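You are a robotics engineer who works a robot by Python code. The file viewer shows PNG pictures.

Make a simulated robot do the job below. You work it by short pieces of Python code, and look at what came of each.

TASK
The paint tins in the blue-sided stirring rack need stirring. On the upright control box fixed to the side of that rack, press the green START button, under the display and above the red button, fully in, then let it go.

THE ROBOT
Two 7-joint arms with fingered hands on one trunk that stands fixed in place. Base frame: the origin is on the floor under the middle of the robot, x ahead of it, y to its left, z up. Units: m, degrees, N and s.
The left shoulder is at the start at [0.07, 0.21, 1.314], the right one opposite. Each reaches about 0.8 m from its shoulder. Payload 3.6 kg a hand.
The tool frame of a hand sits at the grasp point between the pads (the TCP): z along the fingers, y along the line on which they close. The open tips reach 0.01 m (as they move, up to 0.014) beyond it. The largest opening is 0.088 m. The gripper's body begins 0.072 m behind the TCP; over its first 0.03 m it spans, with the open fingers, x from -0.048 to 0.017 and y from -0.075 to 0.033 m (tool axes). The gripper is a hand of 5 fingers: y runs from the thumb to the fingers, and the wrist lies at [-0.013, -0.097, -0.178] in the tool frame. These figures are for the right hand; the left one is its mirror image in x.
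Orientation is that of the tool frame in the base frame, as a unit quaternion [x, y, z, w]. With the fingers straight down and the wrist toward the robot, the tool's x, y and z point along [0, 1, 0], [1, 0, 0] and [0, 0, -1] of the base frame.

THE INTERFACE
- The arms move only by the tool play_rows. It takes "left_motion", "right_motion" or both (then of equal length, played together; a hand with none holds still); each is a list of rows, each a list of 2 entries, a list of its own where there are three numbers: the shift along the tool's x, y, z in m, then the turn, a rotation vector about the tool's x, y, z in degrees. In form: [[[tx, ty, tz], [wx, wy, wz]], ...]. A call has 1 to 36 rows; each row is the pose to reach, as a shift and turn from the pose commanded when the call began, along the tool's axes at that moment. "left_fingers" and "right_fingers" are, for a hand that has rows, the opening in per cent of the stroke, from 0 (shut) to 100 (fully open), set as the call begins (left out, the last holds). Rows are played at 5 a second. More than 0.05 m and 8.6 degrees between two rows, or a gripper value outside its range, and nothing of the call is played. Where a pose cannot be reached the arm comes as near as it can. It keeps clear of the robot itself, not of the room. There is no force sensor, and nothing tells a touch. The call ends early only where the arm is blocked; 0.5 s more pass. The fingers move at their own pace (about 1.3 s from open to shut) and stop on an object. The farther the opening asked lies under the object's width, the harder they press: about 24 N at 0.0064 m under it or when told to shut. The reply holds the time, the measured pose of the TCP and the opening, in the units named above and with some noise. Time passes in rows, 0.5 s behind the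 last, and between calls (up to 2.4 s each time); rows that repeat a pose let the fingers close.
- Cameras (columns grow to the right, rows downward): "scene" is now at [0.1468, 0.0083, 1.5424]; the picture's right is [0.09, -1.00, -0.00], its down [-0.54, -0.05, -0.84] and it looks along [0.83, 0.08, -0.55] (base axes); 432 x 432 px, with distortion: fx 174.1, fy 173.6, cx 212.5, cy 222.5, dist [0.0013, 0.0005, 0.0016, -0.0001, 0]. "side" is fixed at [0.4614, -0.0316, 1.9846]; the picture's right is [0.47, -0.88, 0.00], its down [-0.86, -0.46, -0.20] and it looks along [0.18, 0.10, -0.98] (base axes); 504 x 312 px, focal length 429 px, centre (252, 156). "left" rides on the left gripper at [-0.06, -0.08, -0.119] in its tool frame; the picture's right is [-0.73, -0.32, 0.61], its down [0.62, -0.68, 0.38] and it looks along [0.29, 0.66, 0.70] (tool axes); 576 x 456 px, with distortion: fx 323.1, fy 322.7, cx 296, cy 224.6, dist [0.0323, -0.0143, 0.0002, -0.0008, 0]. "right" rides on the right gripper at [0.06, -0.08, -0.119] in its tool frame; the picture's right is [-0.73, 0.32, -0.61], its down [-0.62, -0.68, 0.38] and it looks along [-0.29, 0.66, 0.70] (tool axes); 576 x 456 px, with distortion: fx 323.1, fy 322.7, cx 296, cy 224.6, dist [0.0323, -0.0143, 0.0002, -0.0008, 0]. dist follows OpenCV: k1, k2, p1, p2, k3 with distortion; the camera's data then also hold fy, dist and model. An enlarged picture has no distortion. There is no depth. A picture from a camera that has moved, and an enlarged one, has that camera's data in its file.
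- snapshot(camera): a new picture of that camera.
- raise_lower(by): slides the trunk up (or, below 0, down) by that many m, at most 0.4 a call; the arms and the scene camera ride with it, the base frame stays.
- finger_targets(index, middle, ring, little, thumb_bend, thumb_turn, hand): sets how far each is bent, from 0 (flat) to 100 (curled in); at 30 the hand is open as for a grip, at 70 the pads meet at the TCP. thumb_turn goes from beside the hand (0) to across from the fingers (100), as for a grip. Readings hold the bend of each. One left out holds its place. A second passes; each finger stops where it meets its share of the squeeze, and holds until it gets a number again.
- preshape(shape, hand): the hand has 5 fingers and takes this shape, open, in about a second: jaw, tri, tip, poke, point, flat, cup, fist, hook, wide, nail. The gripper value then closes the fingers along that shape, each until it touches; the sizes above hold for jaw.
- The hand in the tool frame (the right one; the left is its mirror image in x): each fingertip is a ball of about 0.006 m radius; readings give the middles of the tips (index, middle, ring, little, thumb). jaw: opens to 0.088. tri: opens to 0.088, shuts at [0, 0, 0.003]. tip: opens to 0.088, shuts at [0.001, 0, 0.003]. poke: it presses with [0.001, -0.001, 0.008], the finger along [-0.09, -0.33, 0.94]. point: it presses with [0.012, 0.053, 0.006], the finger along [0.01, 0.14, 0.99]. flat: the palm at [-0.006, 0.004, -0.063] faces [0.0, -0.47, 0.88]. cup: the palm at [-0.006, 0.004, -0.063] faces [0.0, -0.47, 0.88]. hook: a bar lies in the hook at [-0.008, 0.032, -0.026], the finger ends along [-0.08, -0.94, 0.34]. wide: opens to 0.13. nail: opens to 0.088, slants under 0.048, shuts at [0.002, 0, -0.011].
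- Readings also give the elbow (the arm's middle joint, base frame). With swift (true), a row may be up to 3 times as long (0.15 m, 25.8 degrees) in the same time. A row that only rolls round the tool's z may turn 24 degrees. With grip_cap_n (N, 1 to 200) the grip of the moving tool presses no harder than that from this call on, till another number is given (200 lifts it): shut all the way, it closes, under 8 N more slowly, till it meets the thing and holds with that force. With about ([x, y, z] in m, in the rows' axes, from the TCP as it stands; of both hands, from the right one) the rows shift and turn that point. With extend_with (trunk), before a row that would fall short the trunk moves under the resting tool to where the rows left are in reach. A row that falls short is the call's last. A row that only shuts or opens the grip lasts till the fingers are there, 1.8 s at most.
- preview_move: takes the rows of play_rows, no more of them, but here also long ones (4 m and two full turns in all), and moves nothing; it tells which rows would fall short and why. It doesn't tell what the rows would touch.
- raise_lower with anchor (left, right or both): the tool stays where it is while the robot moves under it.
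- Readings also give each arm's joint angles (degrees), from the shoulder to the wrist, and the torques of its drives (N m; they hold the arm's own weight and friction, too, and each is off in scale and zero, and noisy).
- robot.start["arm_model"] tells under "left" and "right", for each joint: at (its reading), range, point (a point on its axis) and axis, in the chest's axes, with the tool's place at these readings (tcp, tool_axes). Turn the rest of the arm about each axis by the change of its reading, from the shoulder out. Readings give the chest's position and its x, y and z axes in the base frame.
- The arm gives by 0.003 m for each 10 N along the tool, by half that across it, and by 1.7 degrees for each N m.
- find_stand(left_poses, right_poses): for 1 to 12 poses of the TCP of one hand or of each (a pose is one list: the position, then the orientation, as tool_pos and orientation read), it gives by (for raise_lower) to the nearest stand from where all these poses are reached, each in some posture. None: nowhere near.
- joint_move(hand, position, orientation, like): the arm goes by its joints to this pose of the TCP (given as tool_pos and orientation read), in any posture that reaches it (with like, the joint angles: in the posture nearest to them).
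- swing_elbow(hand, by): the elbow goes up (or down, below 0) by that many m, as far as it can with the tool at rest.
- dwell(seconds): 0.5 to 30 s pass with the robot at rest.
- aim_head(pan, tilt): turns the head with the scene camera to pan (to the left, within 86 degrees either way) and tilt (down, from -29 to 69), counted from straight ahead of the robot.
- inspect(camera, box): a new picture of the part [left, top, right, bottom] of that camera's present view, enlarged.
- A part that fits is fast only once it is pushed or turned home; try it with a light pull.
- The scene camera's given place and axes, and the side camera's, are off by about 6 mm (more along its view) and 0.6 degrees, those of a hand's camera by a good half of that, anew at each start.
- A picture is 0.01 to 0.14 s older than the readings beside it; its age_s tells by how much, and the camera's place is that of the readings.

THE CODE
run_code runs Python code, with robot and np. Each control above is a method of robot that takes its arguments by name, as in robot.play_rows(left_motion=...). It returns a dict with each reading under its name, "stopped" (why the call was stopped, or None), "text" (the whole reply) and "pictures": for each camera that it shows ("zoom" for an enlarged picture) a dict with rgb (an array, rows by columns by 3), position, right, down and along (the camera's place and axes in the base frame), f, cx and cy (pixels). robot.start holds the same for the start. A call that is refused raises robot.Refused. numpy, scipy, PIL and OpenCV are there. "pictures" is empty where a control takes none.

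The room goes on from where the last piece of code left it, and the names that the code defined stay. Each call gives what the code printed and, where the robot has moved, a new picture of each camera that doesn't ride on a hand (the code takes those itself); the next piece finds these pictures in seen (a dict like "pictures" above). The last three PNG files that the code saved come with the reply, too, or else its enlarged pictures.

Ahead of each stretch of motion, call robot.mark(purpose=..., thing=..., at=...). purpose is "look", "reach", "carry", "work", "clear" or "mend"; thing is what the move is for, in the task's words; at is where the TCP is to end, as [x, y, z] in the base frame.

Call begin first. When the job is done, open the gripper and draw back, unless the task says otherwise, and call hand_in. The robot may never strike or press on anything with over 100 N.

Request:
begin()

```text
The code runs in /workdir/runs/start0.
clock: 0.0
left_tool_pos: [0.4833, 0.158, 1.2829]
left_orientation: [0.707, 0.707, 0.0, 0.0]
left_gripper_width: 0.0878
left_shape: jaw
left_bend: [30.0, 30.0, 30.0, 30.0, 30.0, 97.0]
left_fingertips: [[-0.005, 0.0491, 0.0022], [0.0088, 0.0502, 0.0032], [0.0232, 0.0499, 0.0002], [0.0362, 0.0486, -0.016], [0.0008, -0.0496, 0.0009]]
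left_joint angles: [-25.1, 141.7, 41.4, 120.3, 95.5, -53.7, 70.9]
left_joint torques: [9.47, 3.07, 4.57, -4.03, -0.36, 0.15, 0.18]
left_elbow: [0.1975, 0.3855, 1.5333]
right_tool_pos: [0.4355, -0.1877, 1.3198]
right_orientation: [0.708, 0.707, 0.0, 0.0]
right_gripper_width: 0.0877
right_shape: jaw
right_bend: [30.0, 30.0, 30.0, 30.0, 30.0, 97.0]
right_fingertips: [[0.0049, 0.0494, 0.002], [-0.0093, 0.0495, 0.0029], [-0.0224, 0.0488, -0.0006], [-0.0364, 0.0483, -0.0153], [-0.0005, -0.0493, 0.0005]]
right_joint angles: [-12.2, 134.3, 38.6, 126.1, 102.7, -59.2, 64.4]
right_joint torques: [6.28, 4.78, 4.06, -3.81, -0.34, 0.22, 0.01]
right_elbow: [0.1415, -0.415, 1.5305]
trunk travel left (down, up): [-0.85, 0.09]
chest position: [0.0023, 0.0001, 1.3128]
chest axes: [[1.0, -0.0002, -0.002], [0.0002, 1.0, 0.0001], [0.002, -0.0001, 1.0]]
head pan, tilt: [5.2, 33.0]
at 0 s; pictures: scene, side
```

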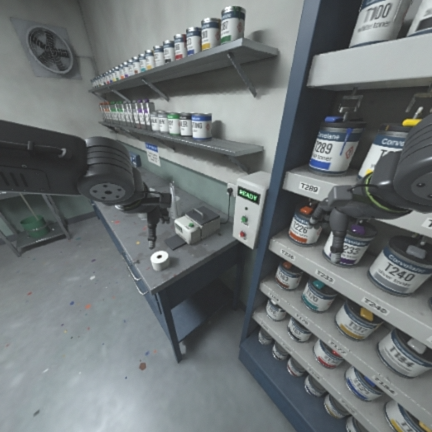

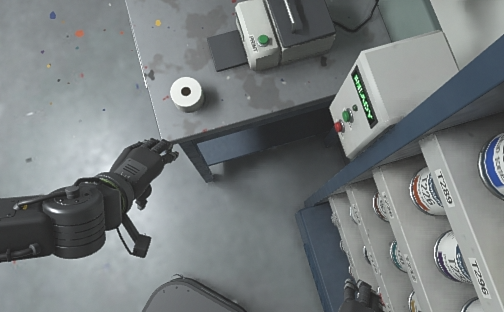

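```python
from PIL import Image
import json
for k,v in robot.start.items():
    if k not in ('pictures','text'): print(k, v)
for c,p in robot.start['pictures'].items(): print(c,{k:v for k,v in p.items() if k!='rgb'})
zs=robot.inspect(camera='scene',box=[210,165,290,255])
zd=robot.inspect(camera='side',box=[315,50,405,160])
for z in (zs,zd):
    p=z['pictures']['zoom']; print({k:v for k,v in p.items() if k!='rgb'},p['rgb'].shape)
```

```text
stopped None
clock 0.0
left_tool_pos [0.4833, 0.158, 1.2829]
left_orientation [0.707, 0.707, 0.0, 0.0]
left_gripper_width 0.0878
left_shape jaw
left_bend [30.0, 30.0, 30.0, 30.0, 30.0, 97.0]
left_fingertips [[-0.005, 0.0491, 0.0022], [0.0088, 0.0502, 0.0032], [0.0232, 0.0499, 0.0002], [0.0362, 0.0486, -0.016], [0.0008, -0.0496, 0.0009]]
left_joint angles [-25.1, 141.7, 41.4, 120.3, 95.5, -53.7, 70.9]
left_joint torques [9.47, 3.07, 4.57, -4.03, -0.36, 0.15, 0.18]
left_elbow [0.1975, 0.3855, 1.5333]
right_tool_pos [0.4355, -0.1877, 1.3198]
right_orientation [0.708, 0.707, 0.0, 0.0]
right_gripper_width 0.0877
right_shape jaw
right_bend [30.0, 30.0, 30.0, 30.0, 30.0, 97.0]
right_fingertips [[0.0049, 0.0494, 0.002], [-0.0093, 0.0495, 0.0029], [-0.0224, 0.0488, -0.0006], [-0.0364, 0.0483, -0.0153], [-0.0005, -0.0493, 0.0005]]
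right_joint angles [-12.2, 134.3, 38.6, 126.1, 102.7, -59.2, 64.4]
right_joint torques [6.28, 4.78, 4.06, -3.81, -0.34, 0.22, 0.01]
right_elbow [0.1415, -0.415, 1.5305]
trunk travel left (down, up) [-0.85, 0.09]
chest position [0.0023, 0.0001, 1.3128]
chest axes [[1.0, -0.0002, -0.002], [0.0002, 1.0, 0.0001], [0.002, -0.0001, 1.0]]
head pan, tilt [5.2, 33.0]
arm_model {'left': {'at': [-25.1, 141.68, 41.42, 120.35, 95.52, -53.71, 70.87], 'range': [[-66.0, 170.0], [-23.0, 147.0], [-147.0, 147.0], [2.0, 144.0], [-164.0, 164.0], [-81.0, 81.0], [-172.0, 172.0]], 'point': [[0.0673, 0.1425, 0.0003], [0.0673, 0.2105, 0.0003], [0.0978, 0.2675, 0.0657], [0.1938, 0.3856, 0.22], [0.2677, 0.3226, 0.2096], [0.3803, 0.1718, 0.1479], [0.4135, 0.1718, 0.1041]], 'axis': [[0.0, -1.0, 0.0001], [0.9064, -0.0001, -0.4223], [-0.3314, -0.6201, -0.7111], [0.4034, 0.5882, -0.7009], [-0.5686, 0.7613, 0.3116], [-0.7524, -0.3282, -0.5712], [-0.6046, -0.0001, 0.7965]], 'slides': [False, False, False, False, False, False, False], 'tcp': [0.4778, 0.1592, -0.0295], 'tool_axes': [[-0.0005, 1.0, -0.0002], [1.0, 0.0005, 0.0035], [0.0035, -0.0002, -1.0]]}, 'right': {'at': [-12.2, 134.28, 38.57, 126.12, 102.72, -59.2, 64.37], 'range': [[-66.0, 170.0], [-23.0, 147.0], [-147.0, 147.0], [2.0, 144.0], [-164.0, 164.0], [-81.0, 81.0], [-172.0, 172.0]], 'point': [[0.0673, -0.1422, 0.0003], [0.0673, -0.2101, 0.0003], [0.0808, -0.276, 0.0631], [0.1371, -0.417, 0.2177], [0.2118, -0.3543, 0.2215], [0.332, -0.2011, 0.1854], [0.3653, -0.2011, 0.1416]], 'axis': [[0.0, -1.0, 0.0001], [-0.9778, 0.0, 0.2093], [0.1461, -0.7159, 0.6828], [-0.4925, 0.5459, 0.6778], [0.6069, 0.7736, -0.1821], [0.7169, -0.434, 0.5456], [0.6054, -0.0005, -0.7959]], 'slides': [False, False, False, False, False, False, False], 'tcp': [0.4297, -0.1886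, 0.008], 'tool_axes': [[0.0015, 1.0, 0.0006], [1.0, -0.0015, 0.0045], [0.0046, 0.0006, -1.0]]}}
scene {'position': array([0.1468, 0.0083, 1.5424]), 'right': array([ 9.050e-02, -9.959e-01, -3.000e-04]), 'down': array([-0.5436, -0.0491, -0.8379]), 'along': array([ 0.8344,  0.076 , -0.5458]), 'f': 174.1, 'cx': 212.5, 'cy': 222.5, 'fy': 173.6, 'dist': array([ 0.0013,  0.0005,  0.0016, -0.0001,  0.    ]), 'model': 'radial', 'age_s': 0.111}
right {'position': array([ 0.3559, -0.129 ,  1.4392]), 'right': array([ 0.3218, -0.7263,  0.6075]), 'down': array([-0.6816, -0.623 , -0.3837]), 'along': array([ 0.6571, -0.2906, -0.6955]), 'f': 323.1, 'cx': 296.0, 'cy': 224.6, 'fy': 322.7, 'dist': array([ 0.0323, -0.0143,  0.0002, -0.0008,  0.    ]), 'model': 'radial', 'age_s': 0.114}
left {'position': array([0.4037, 0.0976, 1.401 ]), 'right': array([-0.3228, -0.7267, -0.6065]), 'down': array([-0.6826,  0.6226, -0.3827]), 'along': array([ 0.6557,  0.2904, -0.697 ]), 'f': 323.1, 'cx': 296.0, 'cy': 224.6, 'fy': 322.7, 'dist': array([ 0.0323, -0.0143,  0.0002, -0.0008,  0.    ]), 'model': 'radial', 'age_s': 0.111}
side {'position': array([ 0.4614, -0.0316,  1.9846]), 'right': array([ 0.4731, -0.881 ,  0.    ]), 'down': array([-0.8627, -0.4633, -0.2025]), 'along': array([ 0.1784,  0.0958, -0.9793]), 'f': 428.6, 'cx': 252.0, 'cy': 156.0, 'age_s': 0.129}
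{'position': array([0.1468, 0.0083, 1.5424]), 'right': array([ 9.050e-02, -9.959e-01, -3.000e-04]), 'down': array([-0.5436, -0.0491, -0.8379]), 'along': array([ 0.8344,  0.076 , -0.5458]), 'f': 832.2, 'cx': 36.5, 'cy': 276.0, 'age_s': 0.111} (432, 432, 3)
{'position': array([ 0.4614, -0.0316,  1.9846]), 'right': array([ 0.4731, -0.881 ,  0.    ]), 'down': array([-0.8627, -0.4633, -0.2025]), 'along': array([ 0.1784,  0.0958, -0.9793]), 'f': 1215.7, 'cx': -54.3, 'cy': 300.7, 'age_s': 0.129} (312, 504, 3)
at 0 s; pictures: 002_zoom.png, 003_zoom.png
```

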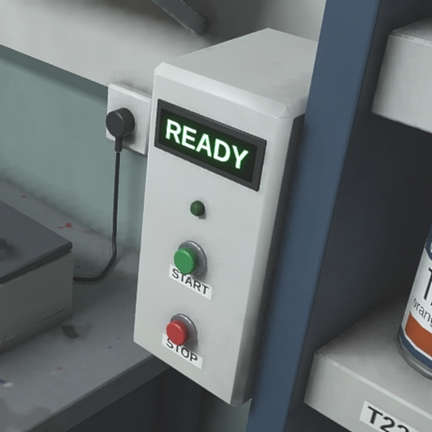

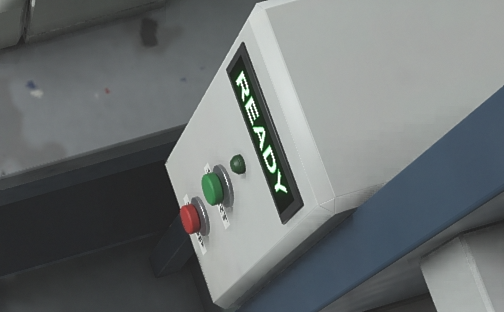

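```python
ps=zs['pictures']['zoom']; pd=zd['pictures']['zoom']
def ray(p,u,v):
    d=p['along']+p['right']*(u-p['cx'])/p['f']+p['down']*(v-p['cy'])/p['f']
    return np.array(p['position']),d/np.linalg.norm(d)
def tri(*rs):
    A=np.zeros((3,3));b=np.zeros(3)
    for o,d in rs:
        M=np.eye(3)-np.outer(d,d);A+=M;b+=M@o
    x=np.linalg.solve(A,b)
    return x,[np.linalg.norm(np.cross(x-o,d)) for o,d in rs]
pts={'green':((184,262),(209,188)),'red':((176,333),(187,219)),'lamp':((197,208),(237,164)),
'dTL':((158,99),(244,42)),'dTR':((266,140),(303,204)),'dBR':((258,191),(283,224)),'dBL':((154,146),(227,70)),
'bBL':((134,341),(165,162)),'bBR':((233,404),(214,303))}
P={}
for k,(a,b) in pts.items():
    x,e=tri(ray(ps,*a),ray(pd,*b));P[k]=x;print(k,x.round(4),np.round(e,4))
Image.fromarray(ps['rgb']).resize((1296,1296),Image.LANCZOS).save('a.png')
Image.fromarray(pd['rgb']).resize((1512,936),Image.LANCZOS).save('b.png')
r=robot.snapshot(camera='right'); Image.fromarray(r['pictures']['right']['rgb']).save('c.png')
```

```text
green [ 0.774  -0.0706  1.1541] [0.0061 0.0061]
red [ 0.7722 -0.0705  1.0775] [0.0062 0.0062]
lamp [ 0.7787 -0.0769  1.2056] [0.0062 0.0062]
dTL [ 0.8188 -0.0404  1.2856] [0.0075 0.0075]
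dTR [ 0.7425 -0.1174  1.2854] [0.0059 0.0059]
dBR [ 0.7418 -0.1175  1.2426] [0.0059 0.0059]
dBL [ 0.8176 -0.0401  1.2435] [0.0074 0.0074]
bBL [ 0.8252 -0.0356  1.0253] [0.0063 0.0063]
bBR [ 0.7373 -0.1242  1.026 ] [0.0049 0.0049]
at 0 s; pictures: a.png, b.png, c.png
```

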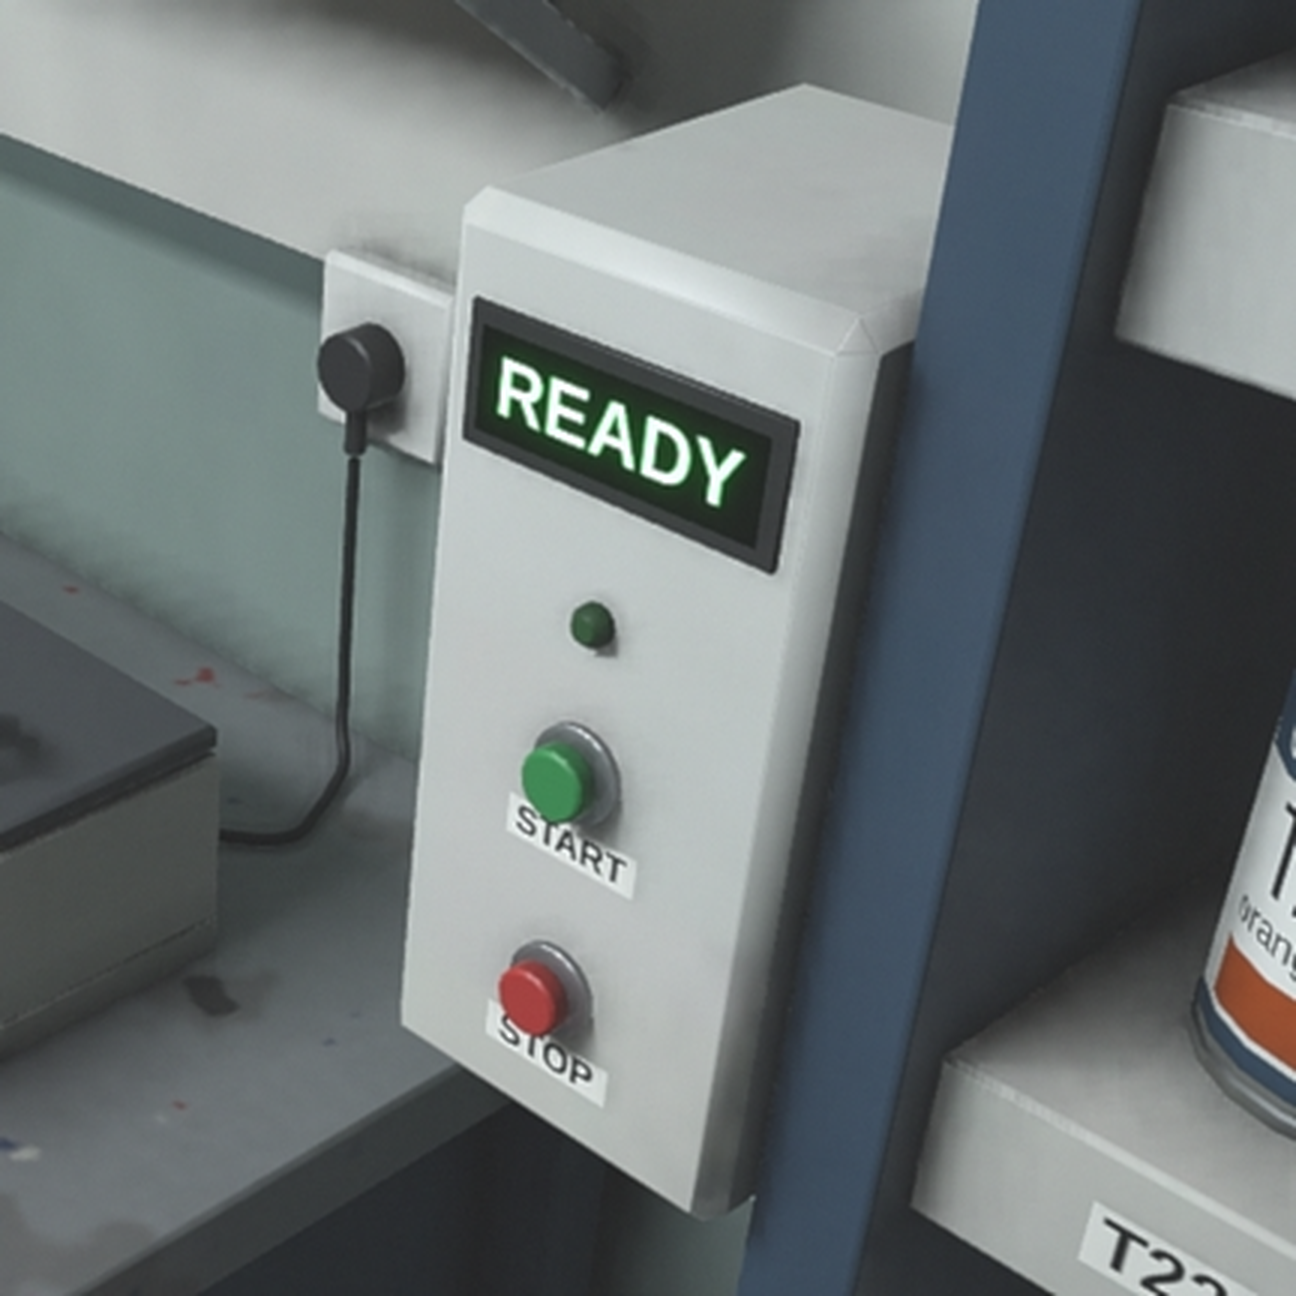

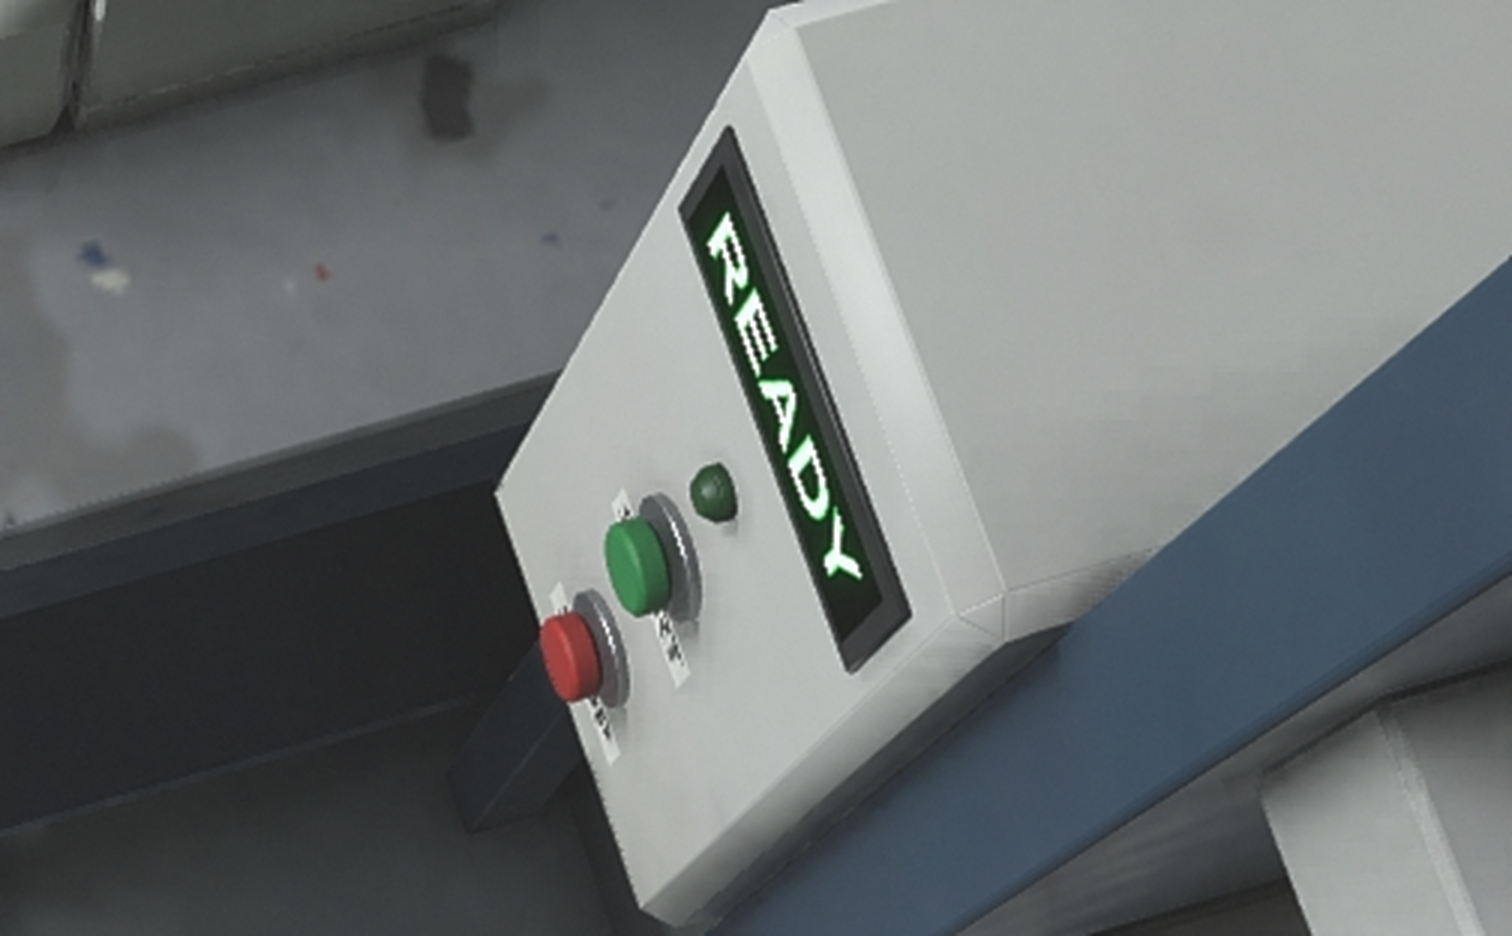

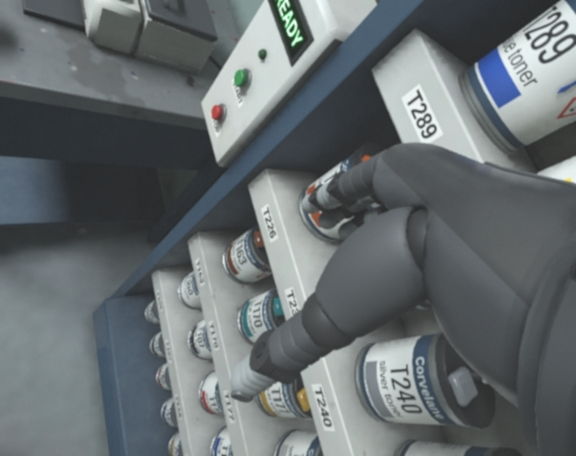

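```python
zr=robot.inspect(camera='right',box=[180,0,340,170]); pr=zr['pictures']['zoom']
print({k:v for k,v in pr.items() if k!='rgb'},pr['rgb'].shape)
Image.fromarray(pr['rgb']).resize((pr['rgb'].shape[1]*2,pr['rgb'].shape[0]*2),Image.LANCZOS).save('a.png')
r=robot.snapshot(camera='left'); Image.fromarray(r['pictures']['left']['rgb']).save('c.png')
```

```text
{'position': array([ 0.3559, -0.129 ,  1.4392]), 'right': array([ 0.3218, -0.7263,  0.6075]), 'down': array([-0.6816, -0.623 , -0.3837]), 'along': array([ 0.6571, -0.2906, -0.6955]), 'f': 874.4, 'cx': 384.6, 'cy': 601.4, 'age_s': 0.114} (454, 576, 3)
at 0 s; pictures: a.png, c.png
```

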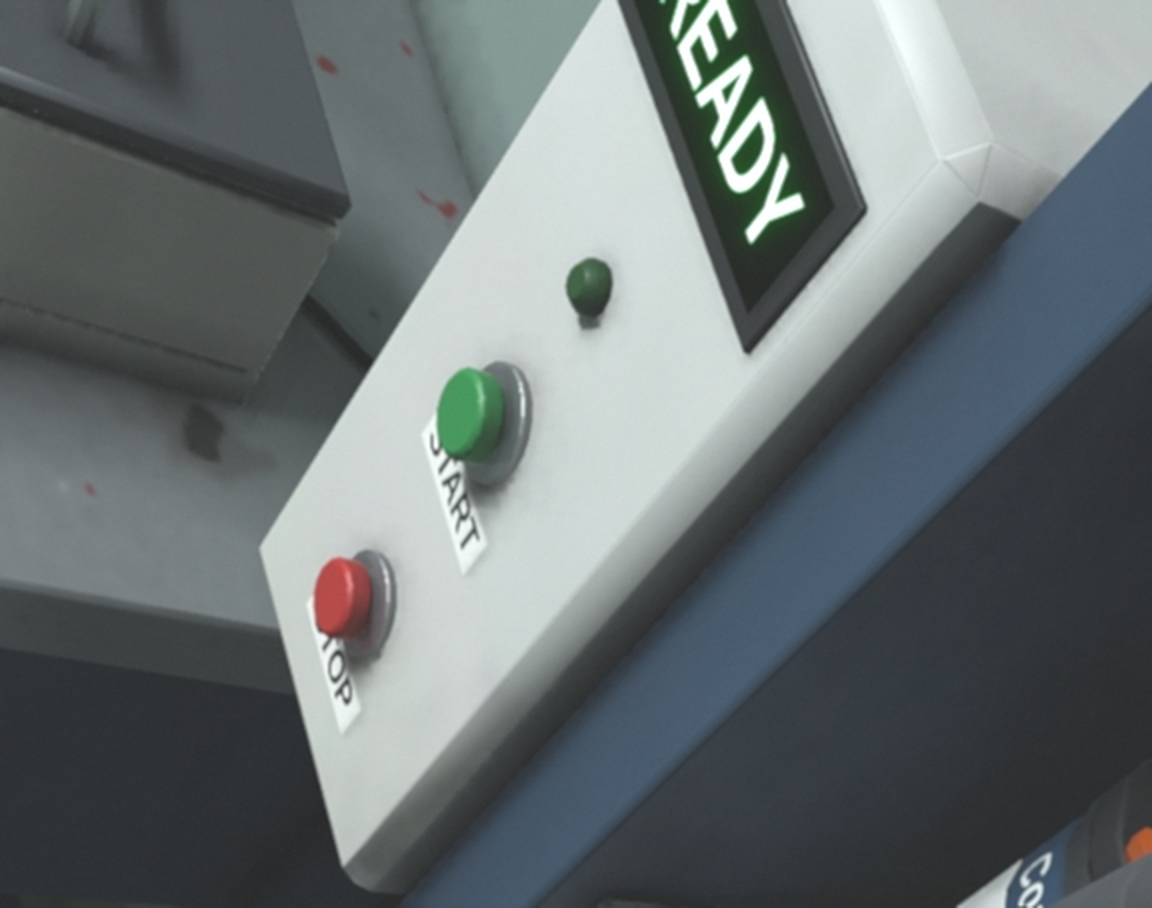

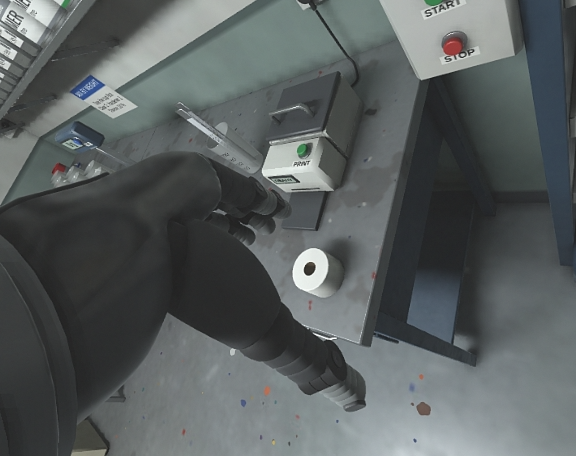

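```python
zl=robot.inspect(camera='left',box=[400,0,540,100]); pl=zl['pictures']['zoom']
print({k:v for k,v in pl.items() if k!='rgb'},pl['rgb'].shape)
Image.fromarray(pl['rgb']).resize((pl['rgb'].shape[1]*2,pl['rgb'].shape[0]*2),Image.LANCZOS).save('a.png')
```

```text
{'position': array([0.4037, 0.0976, 1.401 ]), 'right': array([-0.3228, -0.7267, -0.6065]), 'down': array([-0.6826,  0.6226, -0.3827]), 'along': array([ 0.6557,  0.2904, -0.697 ]), 'f': 1349.7, 'cx': -429.7, 'cy': 948.0, 'age_s': 0.111} (454, 576, 3)
at 0 s; pictures: a.png
```

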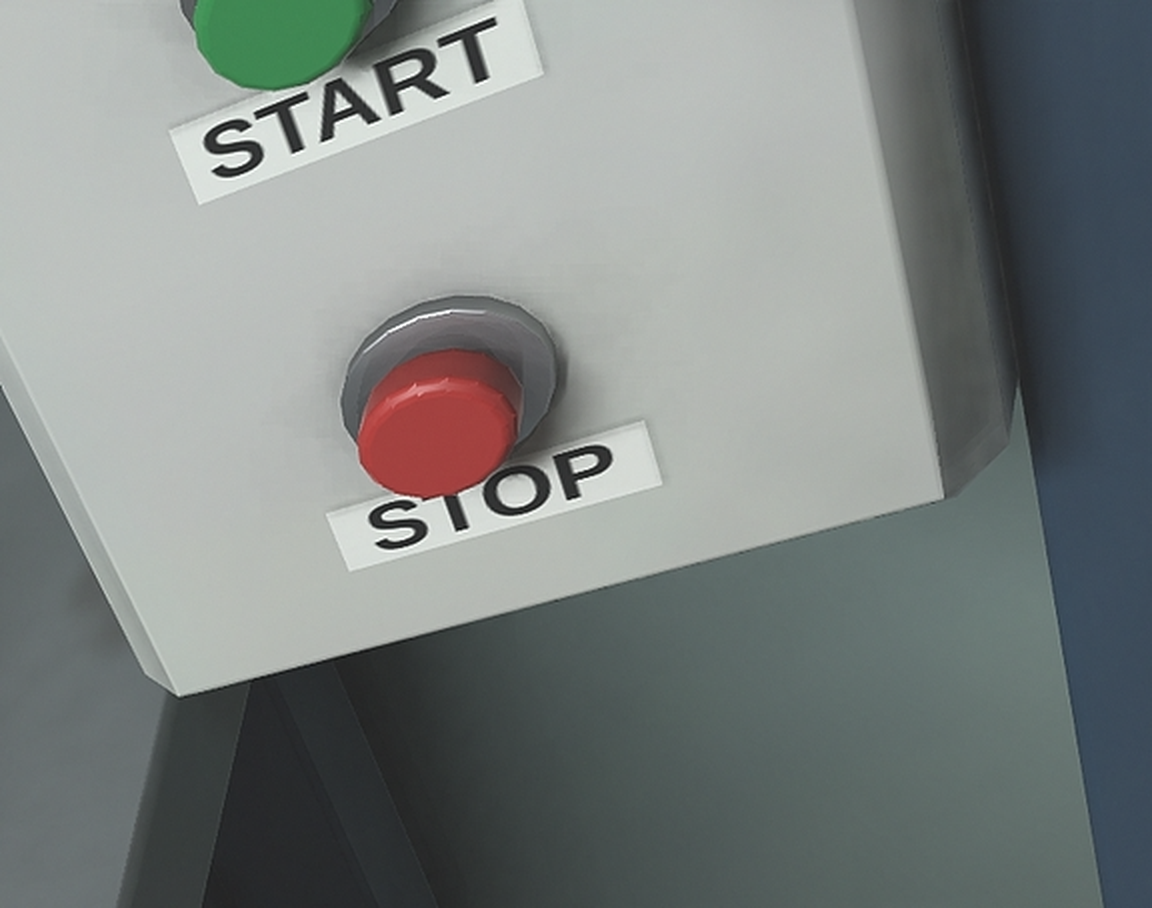

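```python
from scipy.spatial.transform import Rotation as R
from scipy.optimize import least_squares
cams={'s':ps,'d':pd,'r':pr,'l':pl}
sc={'s':3,'d':3,'r':2,'l':2}
obs={
'green':{'s':(551,786),'d':(626,570),'r':(461,415),'l':(280,28)},
'red':{'s':(527,1000),'d':(561,659),'r':(335,599),'l':(436,443)},
'lamp':{'s':(592,625),'d':(713,492),'r':(589,286)},
'dTL':{'s':(475,297),'d':(729,126)},
'dBL':{'s':(463,438),'d':(679,209)},
'dTR':{'s':(799,423),'d':(910,614),'r':(864,208)},
'dBR':{'s':(775,573),'d':(849,672),'r':(747,351)},
'bBL':{'s':(402,1022),'d':(497,492),'r':(260,547),'l':(179,696)},
'bBR':{'s':(692,1212),'d':(640,908),'r':(342,865),'l':(944,499)},
'cTR':{'s':(835,354),'d':(957,615),'r':(943,161)},
'stBR':{'s':(632,898),'d':(677,688),'r':(467,574),'l':(544,74)},
'stBL':{'s':(506,831),'r':(421,432),'l':(199,205)},
'spBR':{'s':(604,1106),'d':(610,765),'r':(343,733),'l':(663,484)},
}
names=list(obs); cn=list(cams)
def proj(p,X,dp=np.zeros(3),dr=np.zeros(3)):
    M=R.from_rotvec(dr).as_matrix()@np.array([p['right'],p['down'],p['along']]).T
    c=M.T@(X-p['position']-dp)
    return np.array([p['cx']+p['f']*c[0]/c[2],p['cy']+p['f']*c[1]/c[2]])
X0=[tri(*[ray(cams[c],u/sc[c],v/sc[c]) for c,(u,v) in obs[n].items()])[0] for n in names]
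sig={'s':(0.004,0.4),'d':(0.004,0.4),'r':(0.0025,0.3),'l':(0.0025,0.3)}
def res(x):
    o=[]
    C=x[:24].reshape(4,6);X=x[24:].reshape(-1,3)
    for i,c in enumerate(cn):
        o+=list(C[i,:3]/sig[c][0])+list(C[i,3:]/np.radians(sig[c][1]))
    for j,n in enumerate(names):
        for c,uv in obs[n].items():
            i=cn.index(c)
            o+=list((proj(cams[c],X[j],C[i,:3],C[i,3:])-np.array(uv)/sc[c])/1.0)
    return np.array(o)
s=least_squares(res,np.r_[np.zeros(24),np.ravel(X0)],x_scale=0.01)
C=s.x[:24].reshape(4,6);X=dict(zip(names,s.x[24:].reshape(-1,3)))
print(s.cost);print(C[:,:3].round(4),np.degrees(C[:,3:]).round(2))
for n in names: print(n,X[n].round(4))
cov=np.linalg.inv(s.jac.T@s.jac);print(np.sqrt(np.diag(cov))[24:27])
F=np.array([X[n] for n in ['bBL','bBR','cTR','stBR','stBL','spBR']]);u,sv,vt=np.linalg.svd(F-F.mean(0));print(vt[2],sv, (X['green']-F.mean(0))@vt[2])
print(np.degrees(np.arctan2(*(X['bBL']-X['bBR'])[[1,0]])),np.degrees(np.arctan2(*(X['dTL']-X['dTR'])[[1,0]])))
```

```text
11.805337098563113
[[ 0.004  -0.0028 -0.007 ]
 [ 0.0027  0.0036  0.0019]
 [-0.0024 -0.001   0.0001]
 [-0.0002  0.0006  0.0019]] [[-0.02  0.22 -0.45]
 [-0.08 -0.32  0.34]
 [ 0.01  0.1  -0.07]
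 [ 0.17 -0.04  0.09]]
green [ 0.7881 -0.0736  1.1363]
red [ 0.7877 -0.074   1.057 ]
lamp [ 0.7942 -0.0806  1.1884]
dTL [ 0.8341 -0.0426  1.2714]
dBL [ 0.8334 -0.0424  1.2282]
dTR [ 0.756  -0.1214  1.2703]
dBR [ 0.7553 -0.1214  1.2278]
bBL [ 0.8403 -0.0388  1.0056]
bBR [ 0.7518 -0.1267  1.0062]
cTR [ 0.7522 -0.1273  1.2906]
stBR [ 0.7781 -0.1005  1.1053]
stBL [ 0.8122 -0.0644  1.106 ]
spBR [ 0.7781 -0.1004  1.0249]
[0.00490772 0.00236906 0.0041848 ]
[ 7.10125442e-01 -7.04074939e-01 -5.81427399e-04] [0.24808963 0.09910925 0.00146626] -0.011807491704014749
44.835828331335975 45.237794365952915
at 0 s; pictures: none, as the robot has not moved
```

```python
G=X['green'].copy(); n=np.array([0.708,-0.706,0]);n/=np.linalg.norm(n)
up=np.array([0,0,1.]); lf=np.cross(up,n)
def ori(roll,pitch=0,yaw=0):
    # roll 0: fingers on top; 90: handshake
    z=n.copy(); y=np.cos(np.radians(roll))*up+np.sin(np.radians(roll))*lf; x=np.cross(y,z)
    M=R.from_matrix(np.array([x,y,z]).T)
    return R.from_rotvec(up*np.radians(yaw))*R.from_rotvec(lf*np.radians(pitch))*M
def rows_to(p0,R0,poses):
    return [[list(map(float,R0.inv().apply(p-p0))),list(map(float,np.degrees((R0.inv()*Q).as_rotvec())))] for p,Q in poses]
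p0=np.array(robot.start['left_tool_pos']);R0=R.from_quat(robot.start['left_orientation'])
tipT=np.array([-0.001,-0.001,0.008])
for roll,pitch,yaw in [(90,0,0),(90,10,0),(90,15,5),(110,10,0),(70,10,0),(90,10,10),(120,0,0)]:
    Q=ori(roll,pitch,yaw)
    pe=G+0.012*n-Q.apply(tipT)
    w=pe+Q.apply([0.013,-0.097,-0.178])
    r=robot.preview_move(left_motion=rows_to(p0,R0,[(pe-0.09*n,Q),(pe,Q)]))
    print((roll,pitch,yaw),np.linalg.norm(w-[0.07,0.21,1.314]).round(3),r['text'])
    print(robot.find_stand(left_poses=[list(pe)+list(Q.as_quat()),list(pe-0.09*n)+list(Q.as_quat())])['text'])
```

```text
(90, 0, 0) 0.606 left hand would fall short: row 1, 2 (row 1: joint 1, 2, 7 at its end (1 is at the shoulder); short by 0.132 m and 39.0 degrees; the last pose is in reach with the trunk moved by -0.05 m; with extend_with the robot looks for a place from which the rows are in reach)
left fingertips at the last pose, as now bent (base frame): [[0.826, -0.041, 1.141], [0.828, -0.041, 1.127], [0.825, -0.039, 1.113], [0.813, -0.029, 1.1], [0.756, -0.111, 1.136]]
by: None
(90, 10, 0) 0.597 left hand would fall short: row 1, 2 (row 1: joint 1, 2 at its end (1 is at the shoulder); short by 0.132 m and 36.0 degrees; another posture of the arm reaches the last pose; with extend_with the robot looks for a place from which the rows are in reach)
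left fingertips at the last pose, as now bent (base frame): [[0.827, -0.042, 1.142], [0.826, -0.04, 1.128], [0.823, -0.036, 1.114], [0.808, -0.025, 1.104], [0.756, -0.111, 1.137]]
by: None
(90, 15, 5) 0.598 left hand would fall short: row 1, 2 (row 1: joint 1, 2 at its end (1 is at the shoulder); short by 0.141 m and 37.0 degrees; another posture of the arm reaches the last pose; with extend_with the robot looks for a place from which the rows are in reach)
left fingertips at the last pose, as now bent (base frame): [[0.824, -0.039, 1.142], [0.822, -0.037, 1.128], [0.817, -0.033, 1.116], [0.801, -0.022, 1.107], [0.758, -0.114, 1.138]]
by: None
(110, 10, 0) 0.594 left hand would fall short: row 1, 2 (row 1: joint 1, 2 at its end (1 is at the shoulder); short by 0.133 m and 39.0 degrees; another posture of the arm reaches the last pose; with extend_with the robot looks for a place from which the rows are in reach)
left fingertips at the last pose, as now bent (base frame): [[0.823, -0.041, 1.125], [0.82, -0.043, 1.111], [0.813, -0.042, 1.099], [0.796, -0.034, 1.09], [0.759, -0.111, 1.153]]
by: None
(70, 10, 0) 0.605 left hand would fall short: row 1, 2 (row 1: joint 1, 2 at its end (1 is at the shoulder); short by 0.133 m and 33.0 degrees; the last pose is in reach with the trunk moved by -0.05 m; with extend_with the robot looks for a place from which the rows are in reach)
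left fingertips at the last pose, as now bent (base frame): [[0.826, -0.047, 1.158], [0.829, -0.042, 1.145], [0.829, -0.035, 1.133], [0.818, -0.02, 1.123], [0.756, -0.106, 1.12]]
by: None
(90, 10, 10) 0.604 left hand would fall short: row 1, 2 (row 1: joint 1, 2 at its end (1 is at the shoulder); short by 0.145 m and 41.0 degrees; the last pose is in reach with the trunk moved by -0.05 m; with extend_with the robot looks for a place from which the rows are in reach)
left fingertips at the last pose, as now bent (base frame): [[0.819, -0.037, 1.142], [0.819, -0.035, 1.128], [0.814, -0.032, 1.114], [0.799, -0.023, 1.104], [0.761, -0.117, 1.137]]
by: None
(120, 0, 0) 0.594 left hand would fall short: row 1, 2 (row 1: joint 1, 2 at its end (1 is at the shoulder); short by 0.127 m and 42.0 degrees; another posture of the arm reaches the last pose; with extend_with the robot looks for a place from which the rows are in reach)
left fingertips at the last pose, as now bent (base frame): [[0.823, -0.045, 1.115], [0.819, -0.05, 1.102], [0.812, -0.052, 1.09], [0.795, -0.047, 1.08], [0.76, -0.106, 1.16]]
by: None
at 0 s; pictures: scene, side
```

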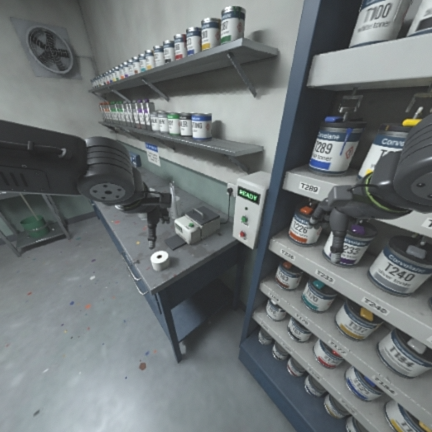

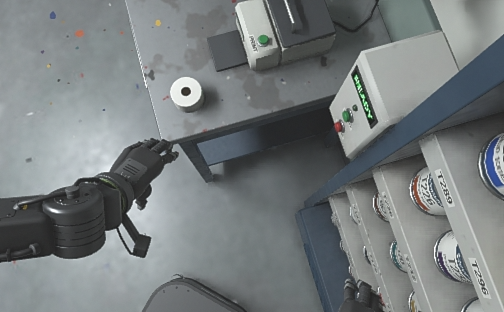

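```python
AM=robot.start['arm_model']
def fk(q,h='left',full=False):
    m=AM[h];T=np.eye(4);pts=[]
    for i in range(7):
        a=np.array(m['axis'][i]);a=a/np.linalg.norm(a);p=np.array(m['point'][i])
        pts.append(T[:3,:3]@p+T[:3,3])
        M=R.from_rotvec(a*np.radians(q[i]-m['at'][i])).as_matrix()
        Ti=np.eye(4);Ti[:3,:3]=M;Ti[:3,3]=p-M@p;T=T@Ti
    pos=T[:3,:3]@np.array(m['tcp'])+T[:3,3];Q=R.from_matrix(T[:3,:3]@np.array(m['tool_axes']).T)
    return (pos,Q,pts) if full else (pos,Q)
chest=np.array(robot.start['chest position'])+[0.003,0,0]
def ik(p,Q,q0,h='left',dz=0,wreg=1e-4,margin=3):
    rg=np.array(AM[h]['range']);q0=np.clip(q0,rg[:,0]+margin+.1,rg[:,1]-margin-.1)
    def f(q):
        a,b=fk(q,h);return np.r_[(a+chest+[0,0,dz]-p),0.3*(b.inv()*Q).as_rotvec(),wreg*np.radians(q-q0)]
    s=least_squares(f,q0,bounds=(rg[:,0]+margin,rg[:,1]-margin))
    return s.x,np.linalg.norm(s.fun[:6])
rng=np.random.default_rng(0)
Q=ori(90,10,0);pe=G+0.012*n-Q.apply(tipT)
print(robot.find_stand(left_poses=[list(map(float,pe))+list(map(float,Q.as_quat()))]))
for dz in (0,-0.15):
  print(dz)
  for k in range(14):
    rg=np.array(AM['left']['range']);q,e=ik(pe,Q,rng.uniform(rg[:,0],rg[:,1]) if k else np.array(AM['left']['at']),dz=dz)
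    if e<0.003: print(q.round(0),round(e,4),(fk(q,full=True)[2][3]+chest+[0,0,dz]).round(3))
```

```text
{'stopped': None, 'text': 'by: None', 'by': None, 'pictures': {}}
0
[ 72.  -9. -87.  28. 161.  30.   5.] 0.0 [0.357 0.133 1.225]
[ 59. -20. -14.  28. 115.  18. -27.] 0.0 [0.332 0.099 1.19 ]
[ 63. -13. -47.  28. -43. -25. 166.] 0.0 [0.344 0.121 1.199]
-0.15
[ 65. -20. -14.  46. -27. -36. 114.] 0.0 [0.344 0.1   1.069]
[ 91.  -1. -96.  46.  14. -40. 169.] 0.0 [0.379 0.174 1.168]
[ 66. -19. -17.  46. 154.  36. -65.] 0.0 [0.346 0.104 1.07 ]
[ 104.   -6. -128.   46.   29.  -34. -169.] 0.0 [0.37  0.154 1.219]
[ 75.  -6. -53.  46.  -7. -41. 141.] 0.0 [0.369 0.155 1.1  ]
at 0 s; pictures: scene, side
```

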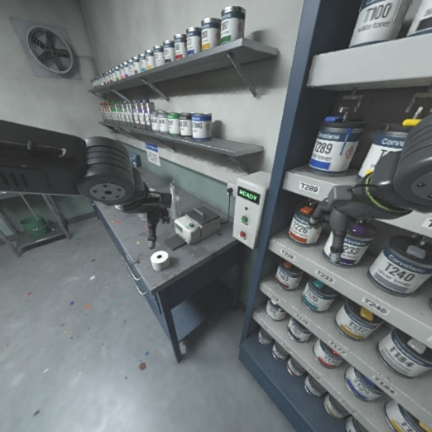

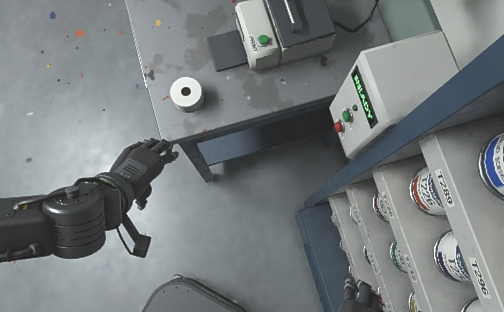

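```python
qs=np.array(AM['left']['at'])
def sweep(qa,qb,dz):
    pa=fk(qa)[0];pb=fk(qb)[0];d=(pb-pa)/np.linalg.norm(pb-pa);dev=0;low=9;out=[]
    for t in np.linspace(0,1,21):
        p,Qq,pt=fk(qa+(qb-qa)*t,full=True);s_=np.clip((p-pa)@d,0,np.linalg.norm(pb-pa))
        dev=max(dev,np.linalg.norm(p-pa-s_*d));low=min(low,p[2]-min(pa[2],pb[2]));out.append(p+chest+[0,0,dz])
    return dev,low,np.array(out)
for dz in (-0.1,-0.15):
 for back in (0.08,0.15,0.25):
  for roll,pitch in ((90,5),(70,10)):
    Q=ori(roll,pitch);pp=G-back*n-Q.apply(tipT)
    L=[]
    for q3 in (-120,-100,-80,-60,-40,-20,0):
        q,e=ik(pp,Q,np.array([70,10,q3,60,10,-40,120.]),dz=dz)
        if e<0.002:
            dv,lo,o=sweep(qs,q,dz);L.append((round(dv,3),round(lo,3),list(q.round(0))))
    L.sort();print(dz,back,roll,pitch,[(float(a),float(b),[int(i) for i in c]) for a,b,c in L[:1]+L[-1:]])
S=robot.start['pictures']
print('roll',tri(ray(S['scene'],160,257),ray(S['side'],186,91)))
print('bench corner',tri(ray(S['scene'],153,291),ray(S['side'],165,141)))
Image.fromarray(S['scene']['rgb']).resize((1296,1296),Image.LANCZOS).save('a.png')
```

```text
-0.1 0.08 90 5 [(0.373, -0.109, [50, 6, -40, 81, -17, -46, 134]), (0.375, -0.114, [43, -4, -26, 81, -19, -42, 117])]
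-0.1 0.08 70 10 [(0.376, -0.105, [44, 0, -30, 80, -23, -33, 108]), (0.385, -0.109, [75, 21, -85, 80, -20, -49, 164])]
-0.1 0.15 90 5 [(0.316, -0.095, [34, 1, -22, 99, -12, -48, 109]), (0.332, -0.076, [70, 32, -77, 99, -9, -58, 169])]
-0.1 0.15 70 10 [(0.317, -0.083, [37, 11, -30, 98, -16, -39, 105]), (0.345, -0.075, [73, 33, -83, 98, -20, -54, 162])]
-0.1 0.25 90 5 [(0.248, -0.064, [25, 17, -21, 120, -4, -55, 113]), (0.286, -0.045, [64, 49, -74, 120, -9, -60, 169])]
-0.1 0.25 70 10 [(0.248, -0.055, [25, 24, -25, 118, -8, -44, 105]), (0.305, -0.043, [71, 52, -85, 118, -21, -57, 164])]
-0.15 0.08 90 5 [(0.359, -0.119, [78, 19, -78, 82, -2, -54, 165]), (0.366, -0.126, [49, -4, -27, 82, -15, -48, 116])]
-0.15 0.08 70 10 [(0.365, -0.116, [50, 2, -32, 82, -17, -39, 106]), (0.369, -0.113, [73, 20, -72, 82, -14, -48, 149])]
-0.15 0.15 90 5 [(0.309, -0.105, [42, 5, -26, 101, -8, -56, 114]), (0.318, -0.088, [76, 32, -76, 101, -1, -60, 165])]
-0.15 0.15 70 10 [(0.307, -0.094, [43, 12, -31, 100, -11, -46, 104]), (0.329, -0.084, [78, 34, -82, 100, -12, -55, 156])]
-0.15 0.25 90 5 [(0.242, -0.076, [32, 18, -21, 122, 0, -63, 113]), (0.277, -0.056, [76, 51, -78, 122, 0, -63, 169])]
-0.15 0.25 70 10 [(0.24, -0.065, [33, 26, -25, 121, -2, -51, 104]), (0.289, -0.052, [77, 52, -83, 121, -12, -57, 159])]
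roll (array([0.71425721, 0.29903802, 0.96504377]), [np.float64(0.006252807638359964), np.float64(0.006252807638360066)])
bench corner (array([0.58730096, 0.30035143, 0.88894019]), [np.float64(0.004143061736101645), np.float64(0.004143061736101558)])
at 0 s; pictures: a.png
```

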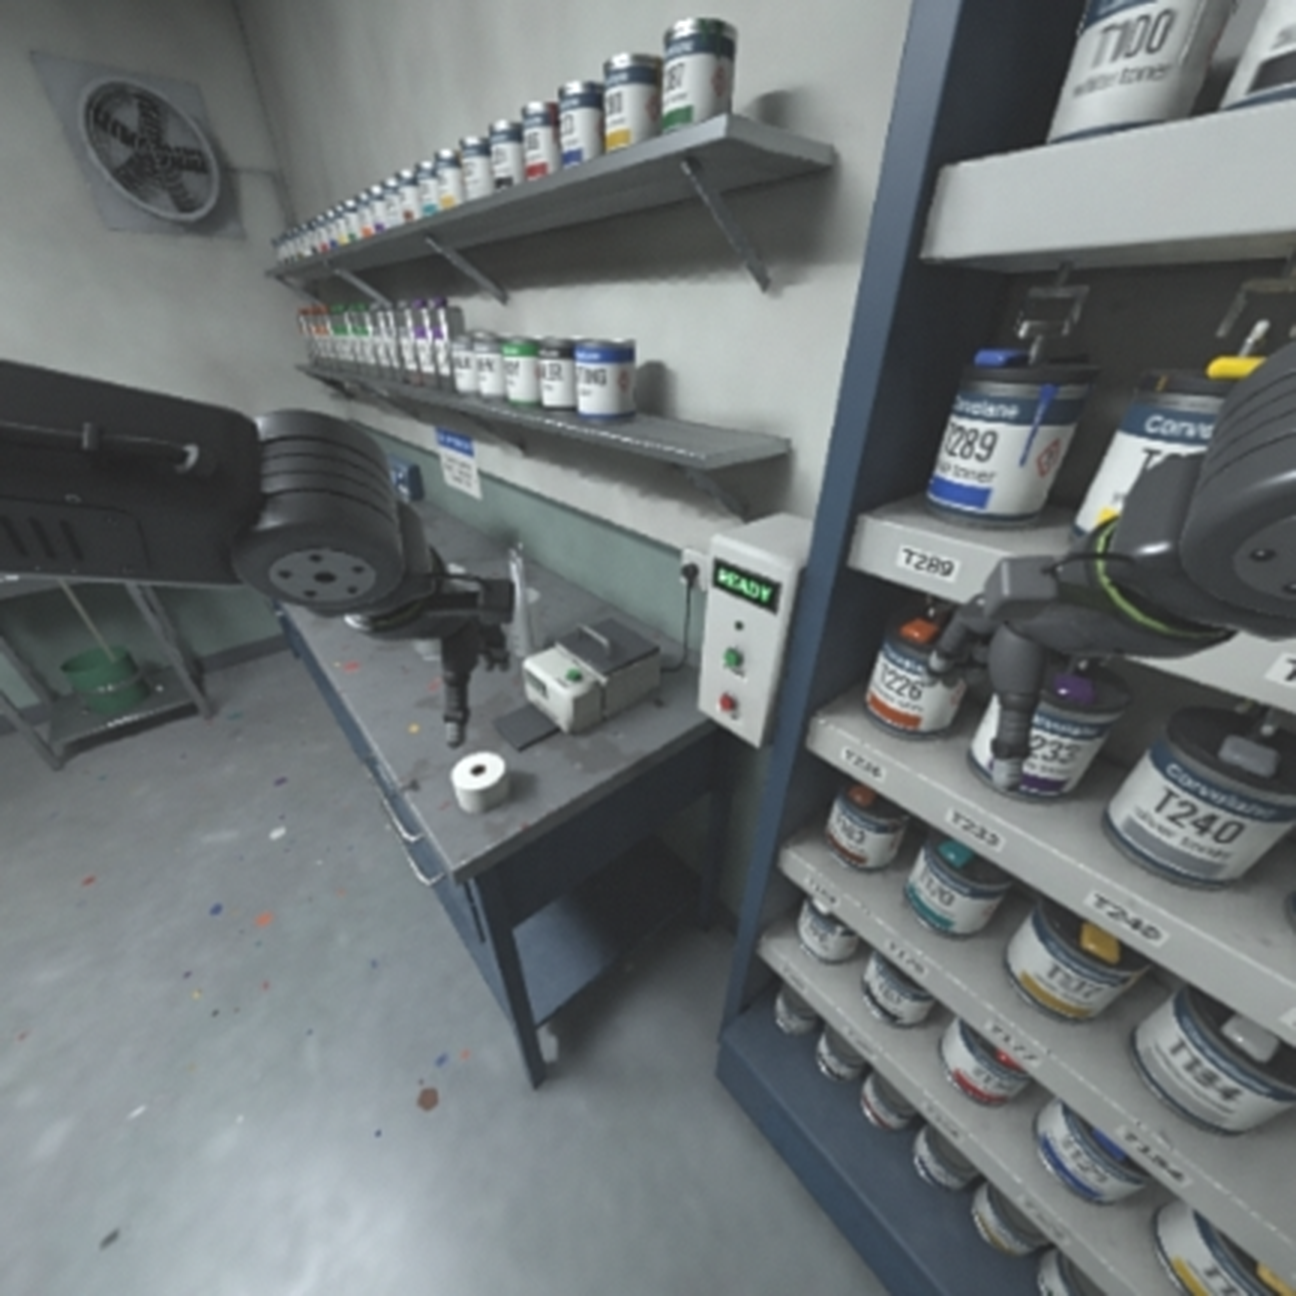

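```python
tipP=np.array([-0.012,0.053,0.006]); fdir=np.array([-0.01,0.14,0.99])
for roll,pitch,yaw in [(90,5,-5),(80,8,-5),(90,8,0),(75,10,-5)]:
    Q=ori(roll,pitch,yaw);pe=G+0.015*n-Q.apply(tipP)
    q,e=ik(pe,Q,np.array([60,0,-55,50,0,-30,130.]))
    print((roll,pitch,yaw),q.round(0),round(e,4),'finger angle',np.degrees(np.arccos(Q.apply(fdir)@n/np.linalg.norm(fdir))).round(1))
    for back in (0.10,0.2,0.28,0.34):
        pp=G-back*n-Q.apply(tipP)+[0,0,0.25*(back-0.1)];L=[]
        for q3 in (-80,-60,-40,-20):
            q,e=ik(pp,Q,np.array([50,20,q3,90,0,-40,120.]))
            if e<0.002:
                dv,lo,o=sweep(qs,q,0);L.append((round(float(dv),3),round(float(lo),3),[int(i) for i in q.round(0)]))
        L.sort();print('  ',back,pp.round(3),L[:1],L[-1:])
```

```text
(90, 5, -5) [ 54. -13. -43.  40. -54. -24. 169.] 0.0 finger angle 5.3
   0.1 [ 0.672 -0.032  1.125] [(0.371, -0.087, [28, -1, -30, 85, -27, -31, 125])] [(0.378, -0.077, [41, 13, -53, 85, -31, -41, 155])]
   0.2 [0.601 0.039 1.15 ] [(0.287, -0.065, [19, 14, -31, 111, -17, -41, 123])] [(0.3, -0.053, [32, 28, -49, 111, -23, -48, 149])]
   0.28 [0.545 0.095 1.17 ] [(0.232, -0.05, [11, 25, -25, 127, -10, -45, 122])] [(0.251, -0.038, [25, 43, -45, 127, -20, -51, 151])]
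   0.34 [0.502 0.138 1.185] [(0.185, -0.04, [2, 33, -17, 137, -4, -45, 122])] [(0.221, -0.027, [23, 58, -46, 137, -21, -52, 162])]
(80, 8, -5) [ 49. -20. -18.  37. -90. -13. 169.] 0.0011 finger angle 6.6
   0.1 [ 0.673 -0.028  1.116] [(0.377, -0.08, [27, -1, -30, 83, -33, -25, 121])] [(0.389, -0.071, [42, 15, -57, 83, -39, -38, 156])]
   0.2 [0.602 0.042 1.141] [(0.292, -0.057, [18, 16, -31, 109, -21, -35, 118])] [(0.309, -0.046, [32, 30, -51, 109, -30, -44, 147])]
   0.28 [0.546 0.099 1.161] [(0.235, -0.042, [10, 28, -26, 125, -15, -39, 118])] [(0.259, -0.032, [25, 45, -48, 125, -27, -47, 149])]
   0.34 [0.503 0.141 1.176] [(0.185, -0.033, [0, 35, -17, 135, -9, -38, 118])] [(0.235, -0.021, [26, 61, -52, 135, -30, -50, 162])]
(90, 8, 0) [ 57. -14. -51.  37. -46. -33. 169.] 0.0 finger angle 10.9
   0.1 [ 0.674 -0.035  1.125] [(0.383, -0.098, [30, -2, -34, 84, -34, -39, 131])] [(0.387, -0.089, [45, 12, -58, 84, -29, -50, 156])]
   0.2 [0.604 0.035 1.15 ] [(0.302, -0.073, [23, 15, -36, 111, -23, -50, 129])] [(0.311, -0.063, [36, 27, -53, 111, -24, -58, 149])]
   0.28 [0.547 0.092 1.17 ] [(0.246, -0.059, [12, 22, -28, 128, -16, -54, 122])] [(0.264, -0.047, [30, 41, -50, 128, -20, -61, 150])]
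   0.34 [0.505 0.134 1.185] [(0.2, -0.05, [4, 30, -20, 139, -10, -55, 122])] [(0.234, -0.036, [28, 55, -50, 139, -19, -63, 158])]
(75, 10, -5) [ 49. -17. -23.  38. -90. -14. 169.] 0.0033 finger angle 7.8
   0.1 [ 0.674 -0.026  1.112] [(0.379, -0.075, [28, 0, -30, 82, -35, -22, 118])] [(0.393, -0.067, [43, 16, -59, 82, -41, -37, 155])]
   0.2 [0.603 0.045 1.137] [(0.294, -0.052, [19, 17, -32, 108, -23, -33, 116])] [(0.312, -0.042, [33, 32, -53, 108, -33, -42, 146])]
   0.28 [0.546 0.101 1.157] [(0.236, -0.038, [10, 29, -26, 124, -16, -36, 116])] [(0.263, -0.027, [26, 47, -50, 124, -30, -45, 148])]
   0.34 [0.504 0.143 1.172] [(0.184, -0.029, [0, 37, -17, 134, -11, -35, 116])] [(0.241, -0.017, [28, 63, -55, 134, -34, -49, 162])]
at 0 s; pictures: none, as the robot has not moved
```

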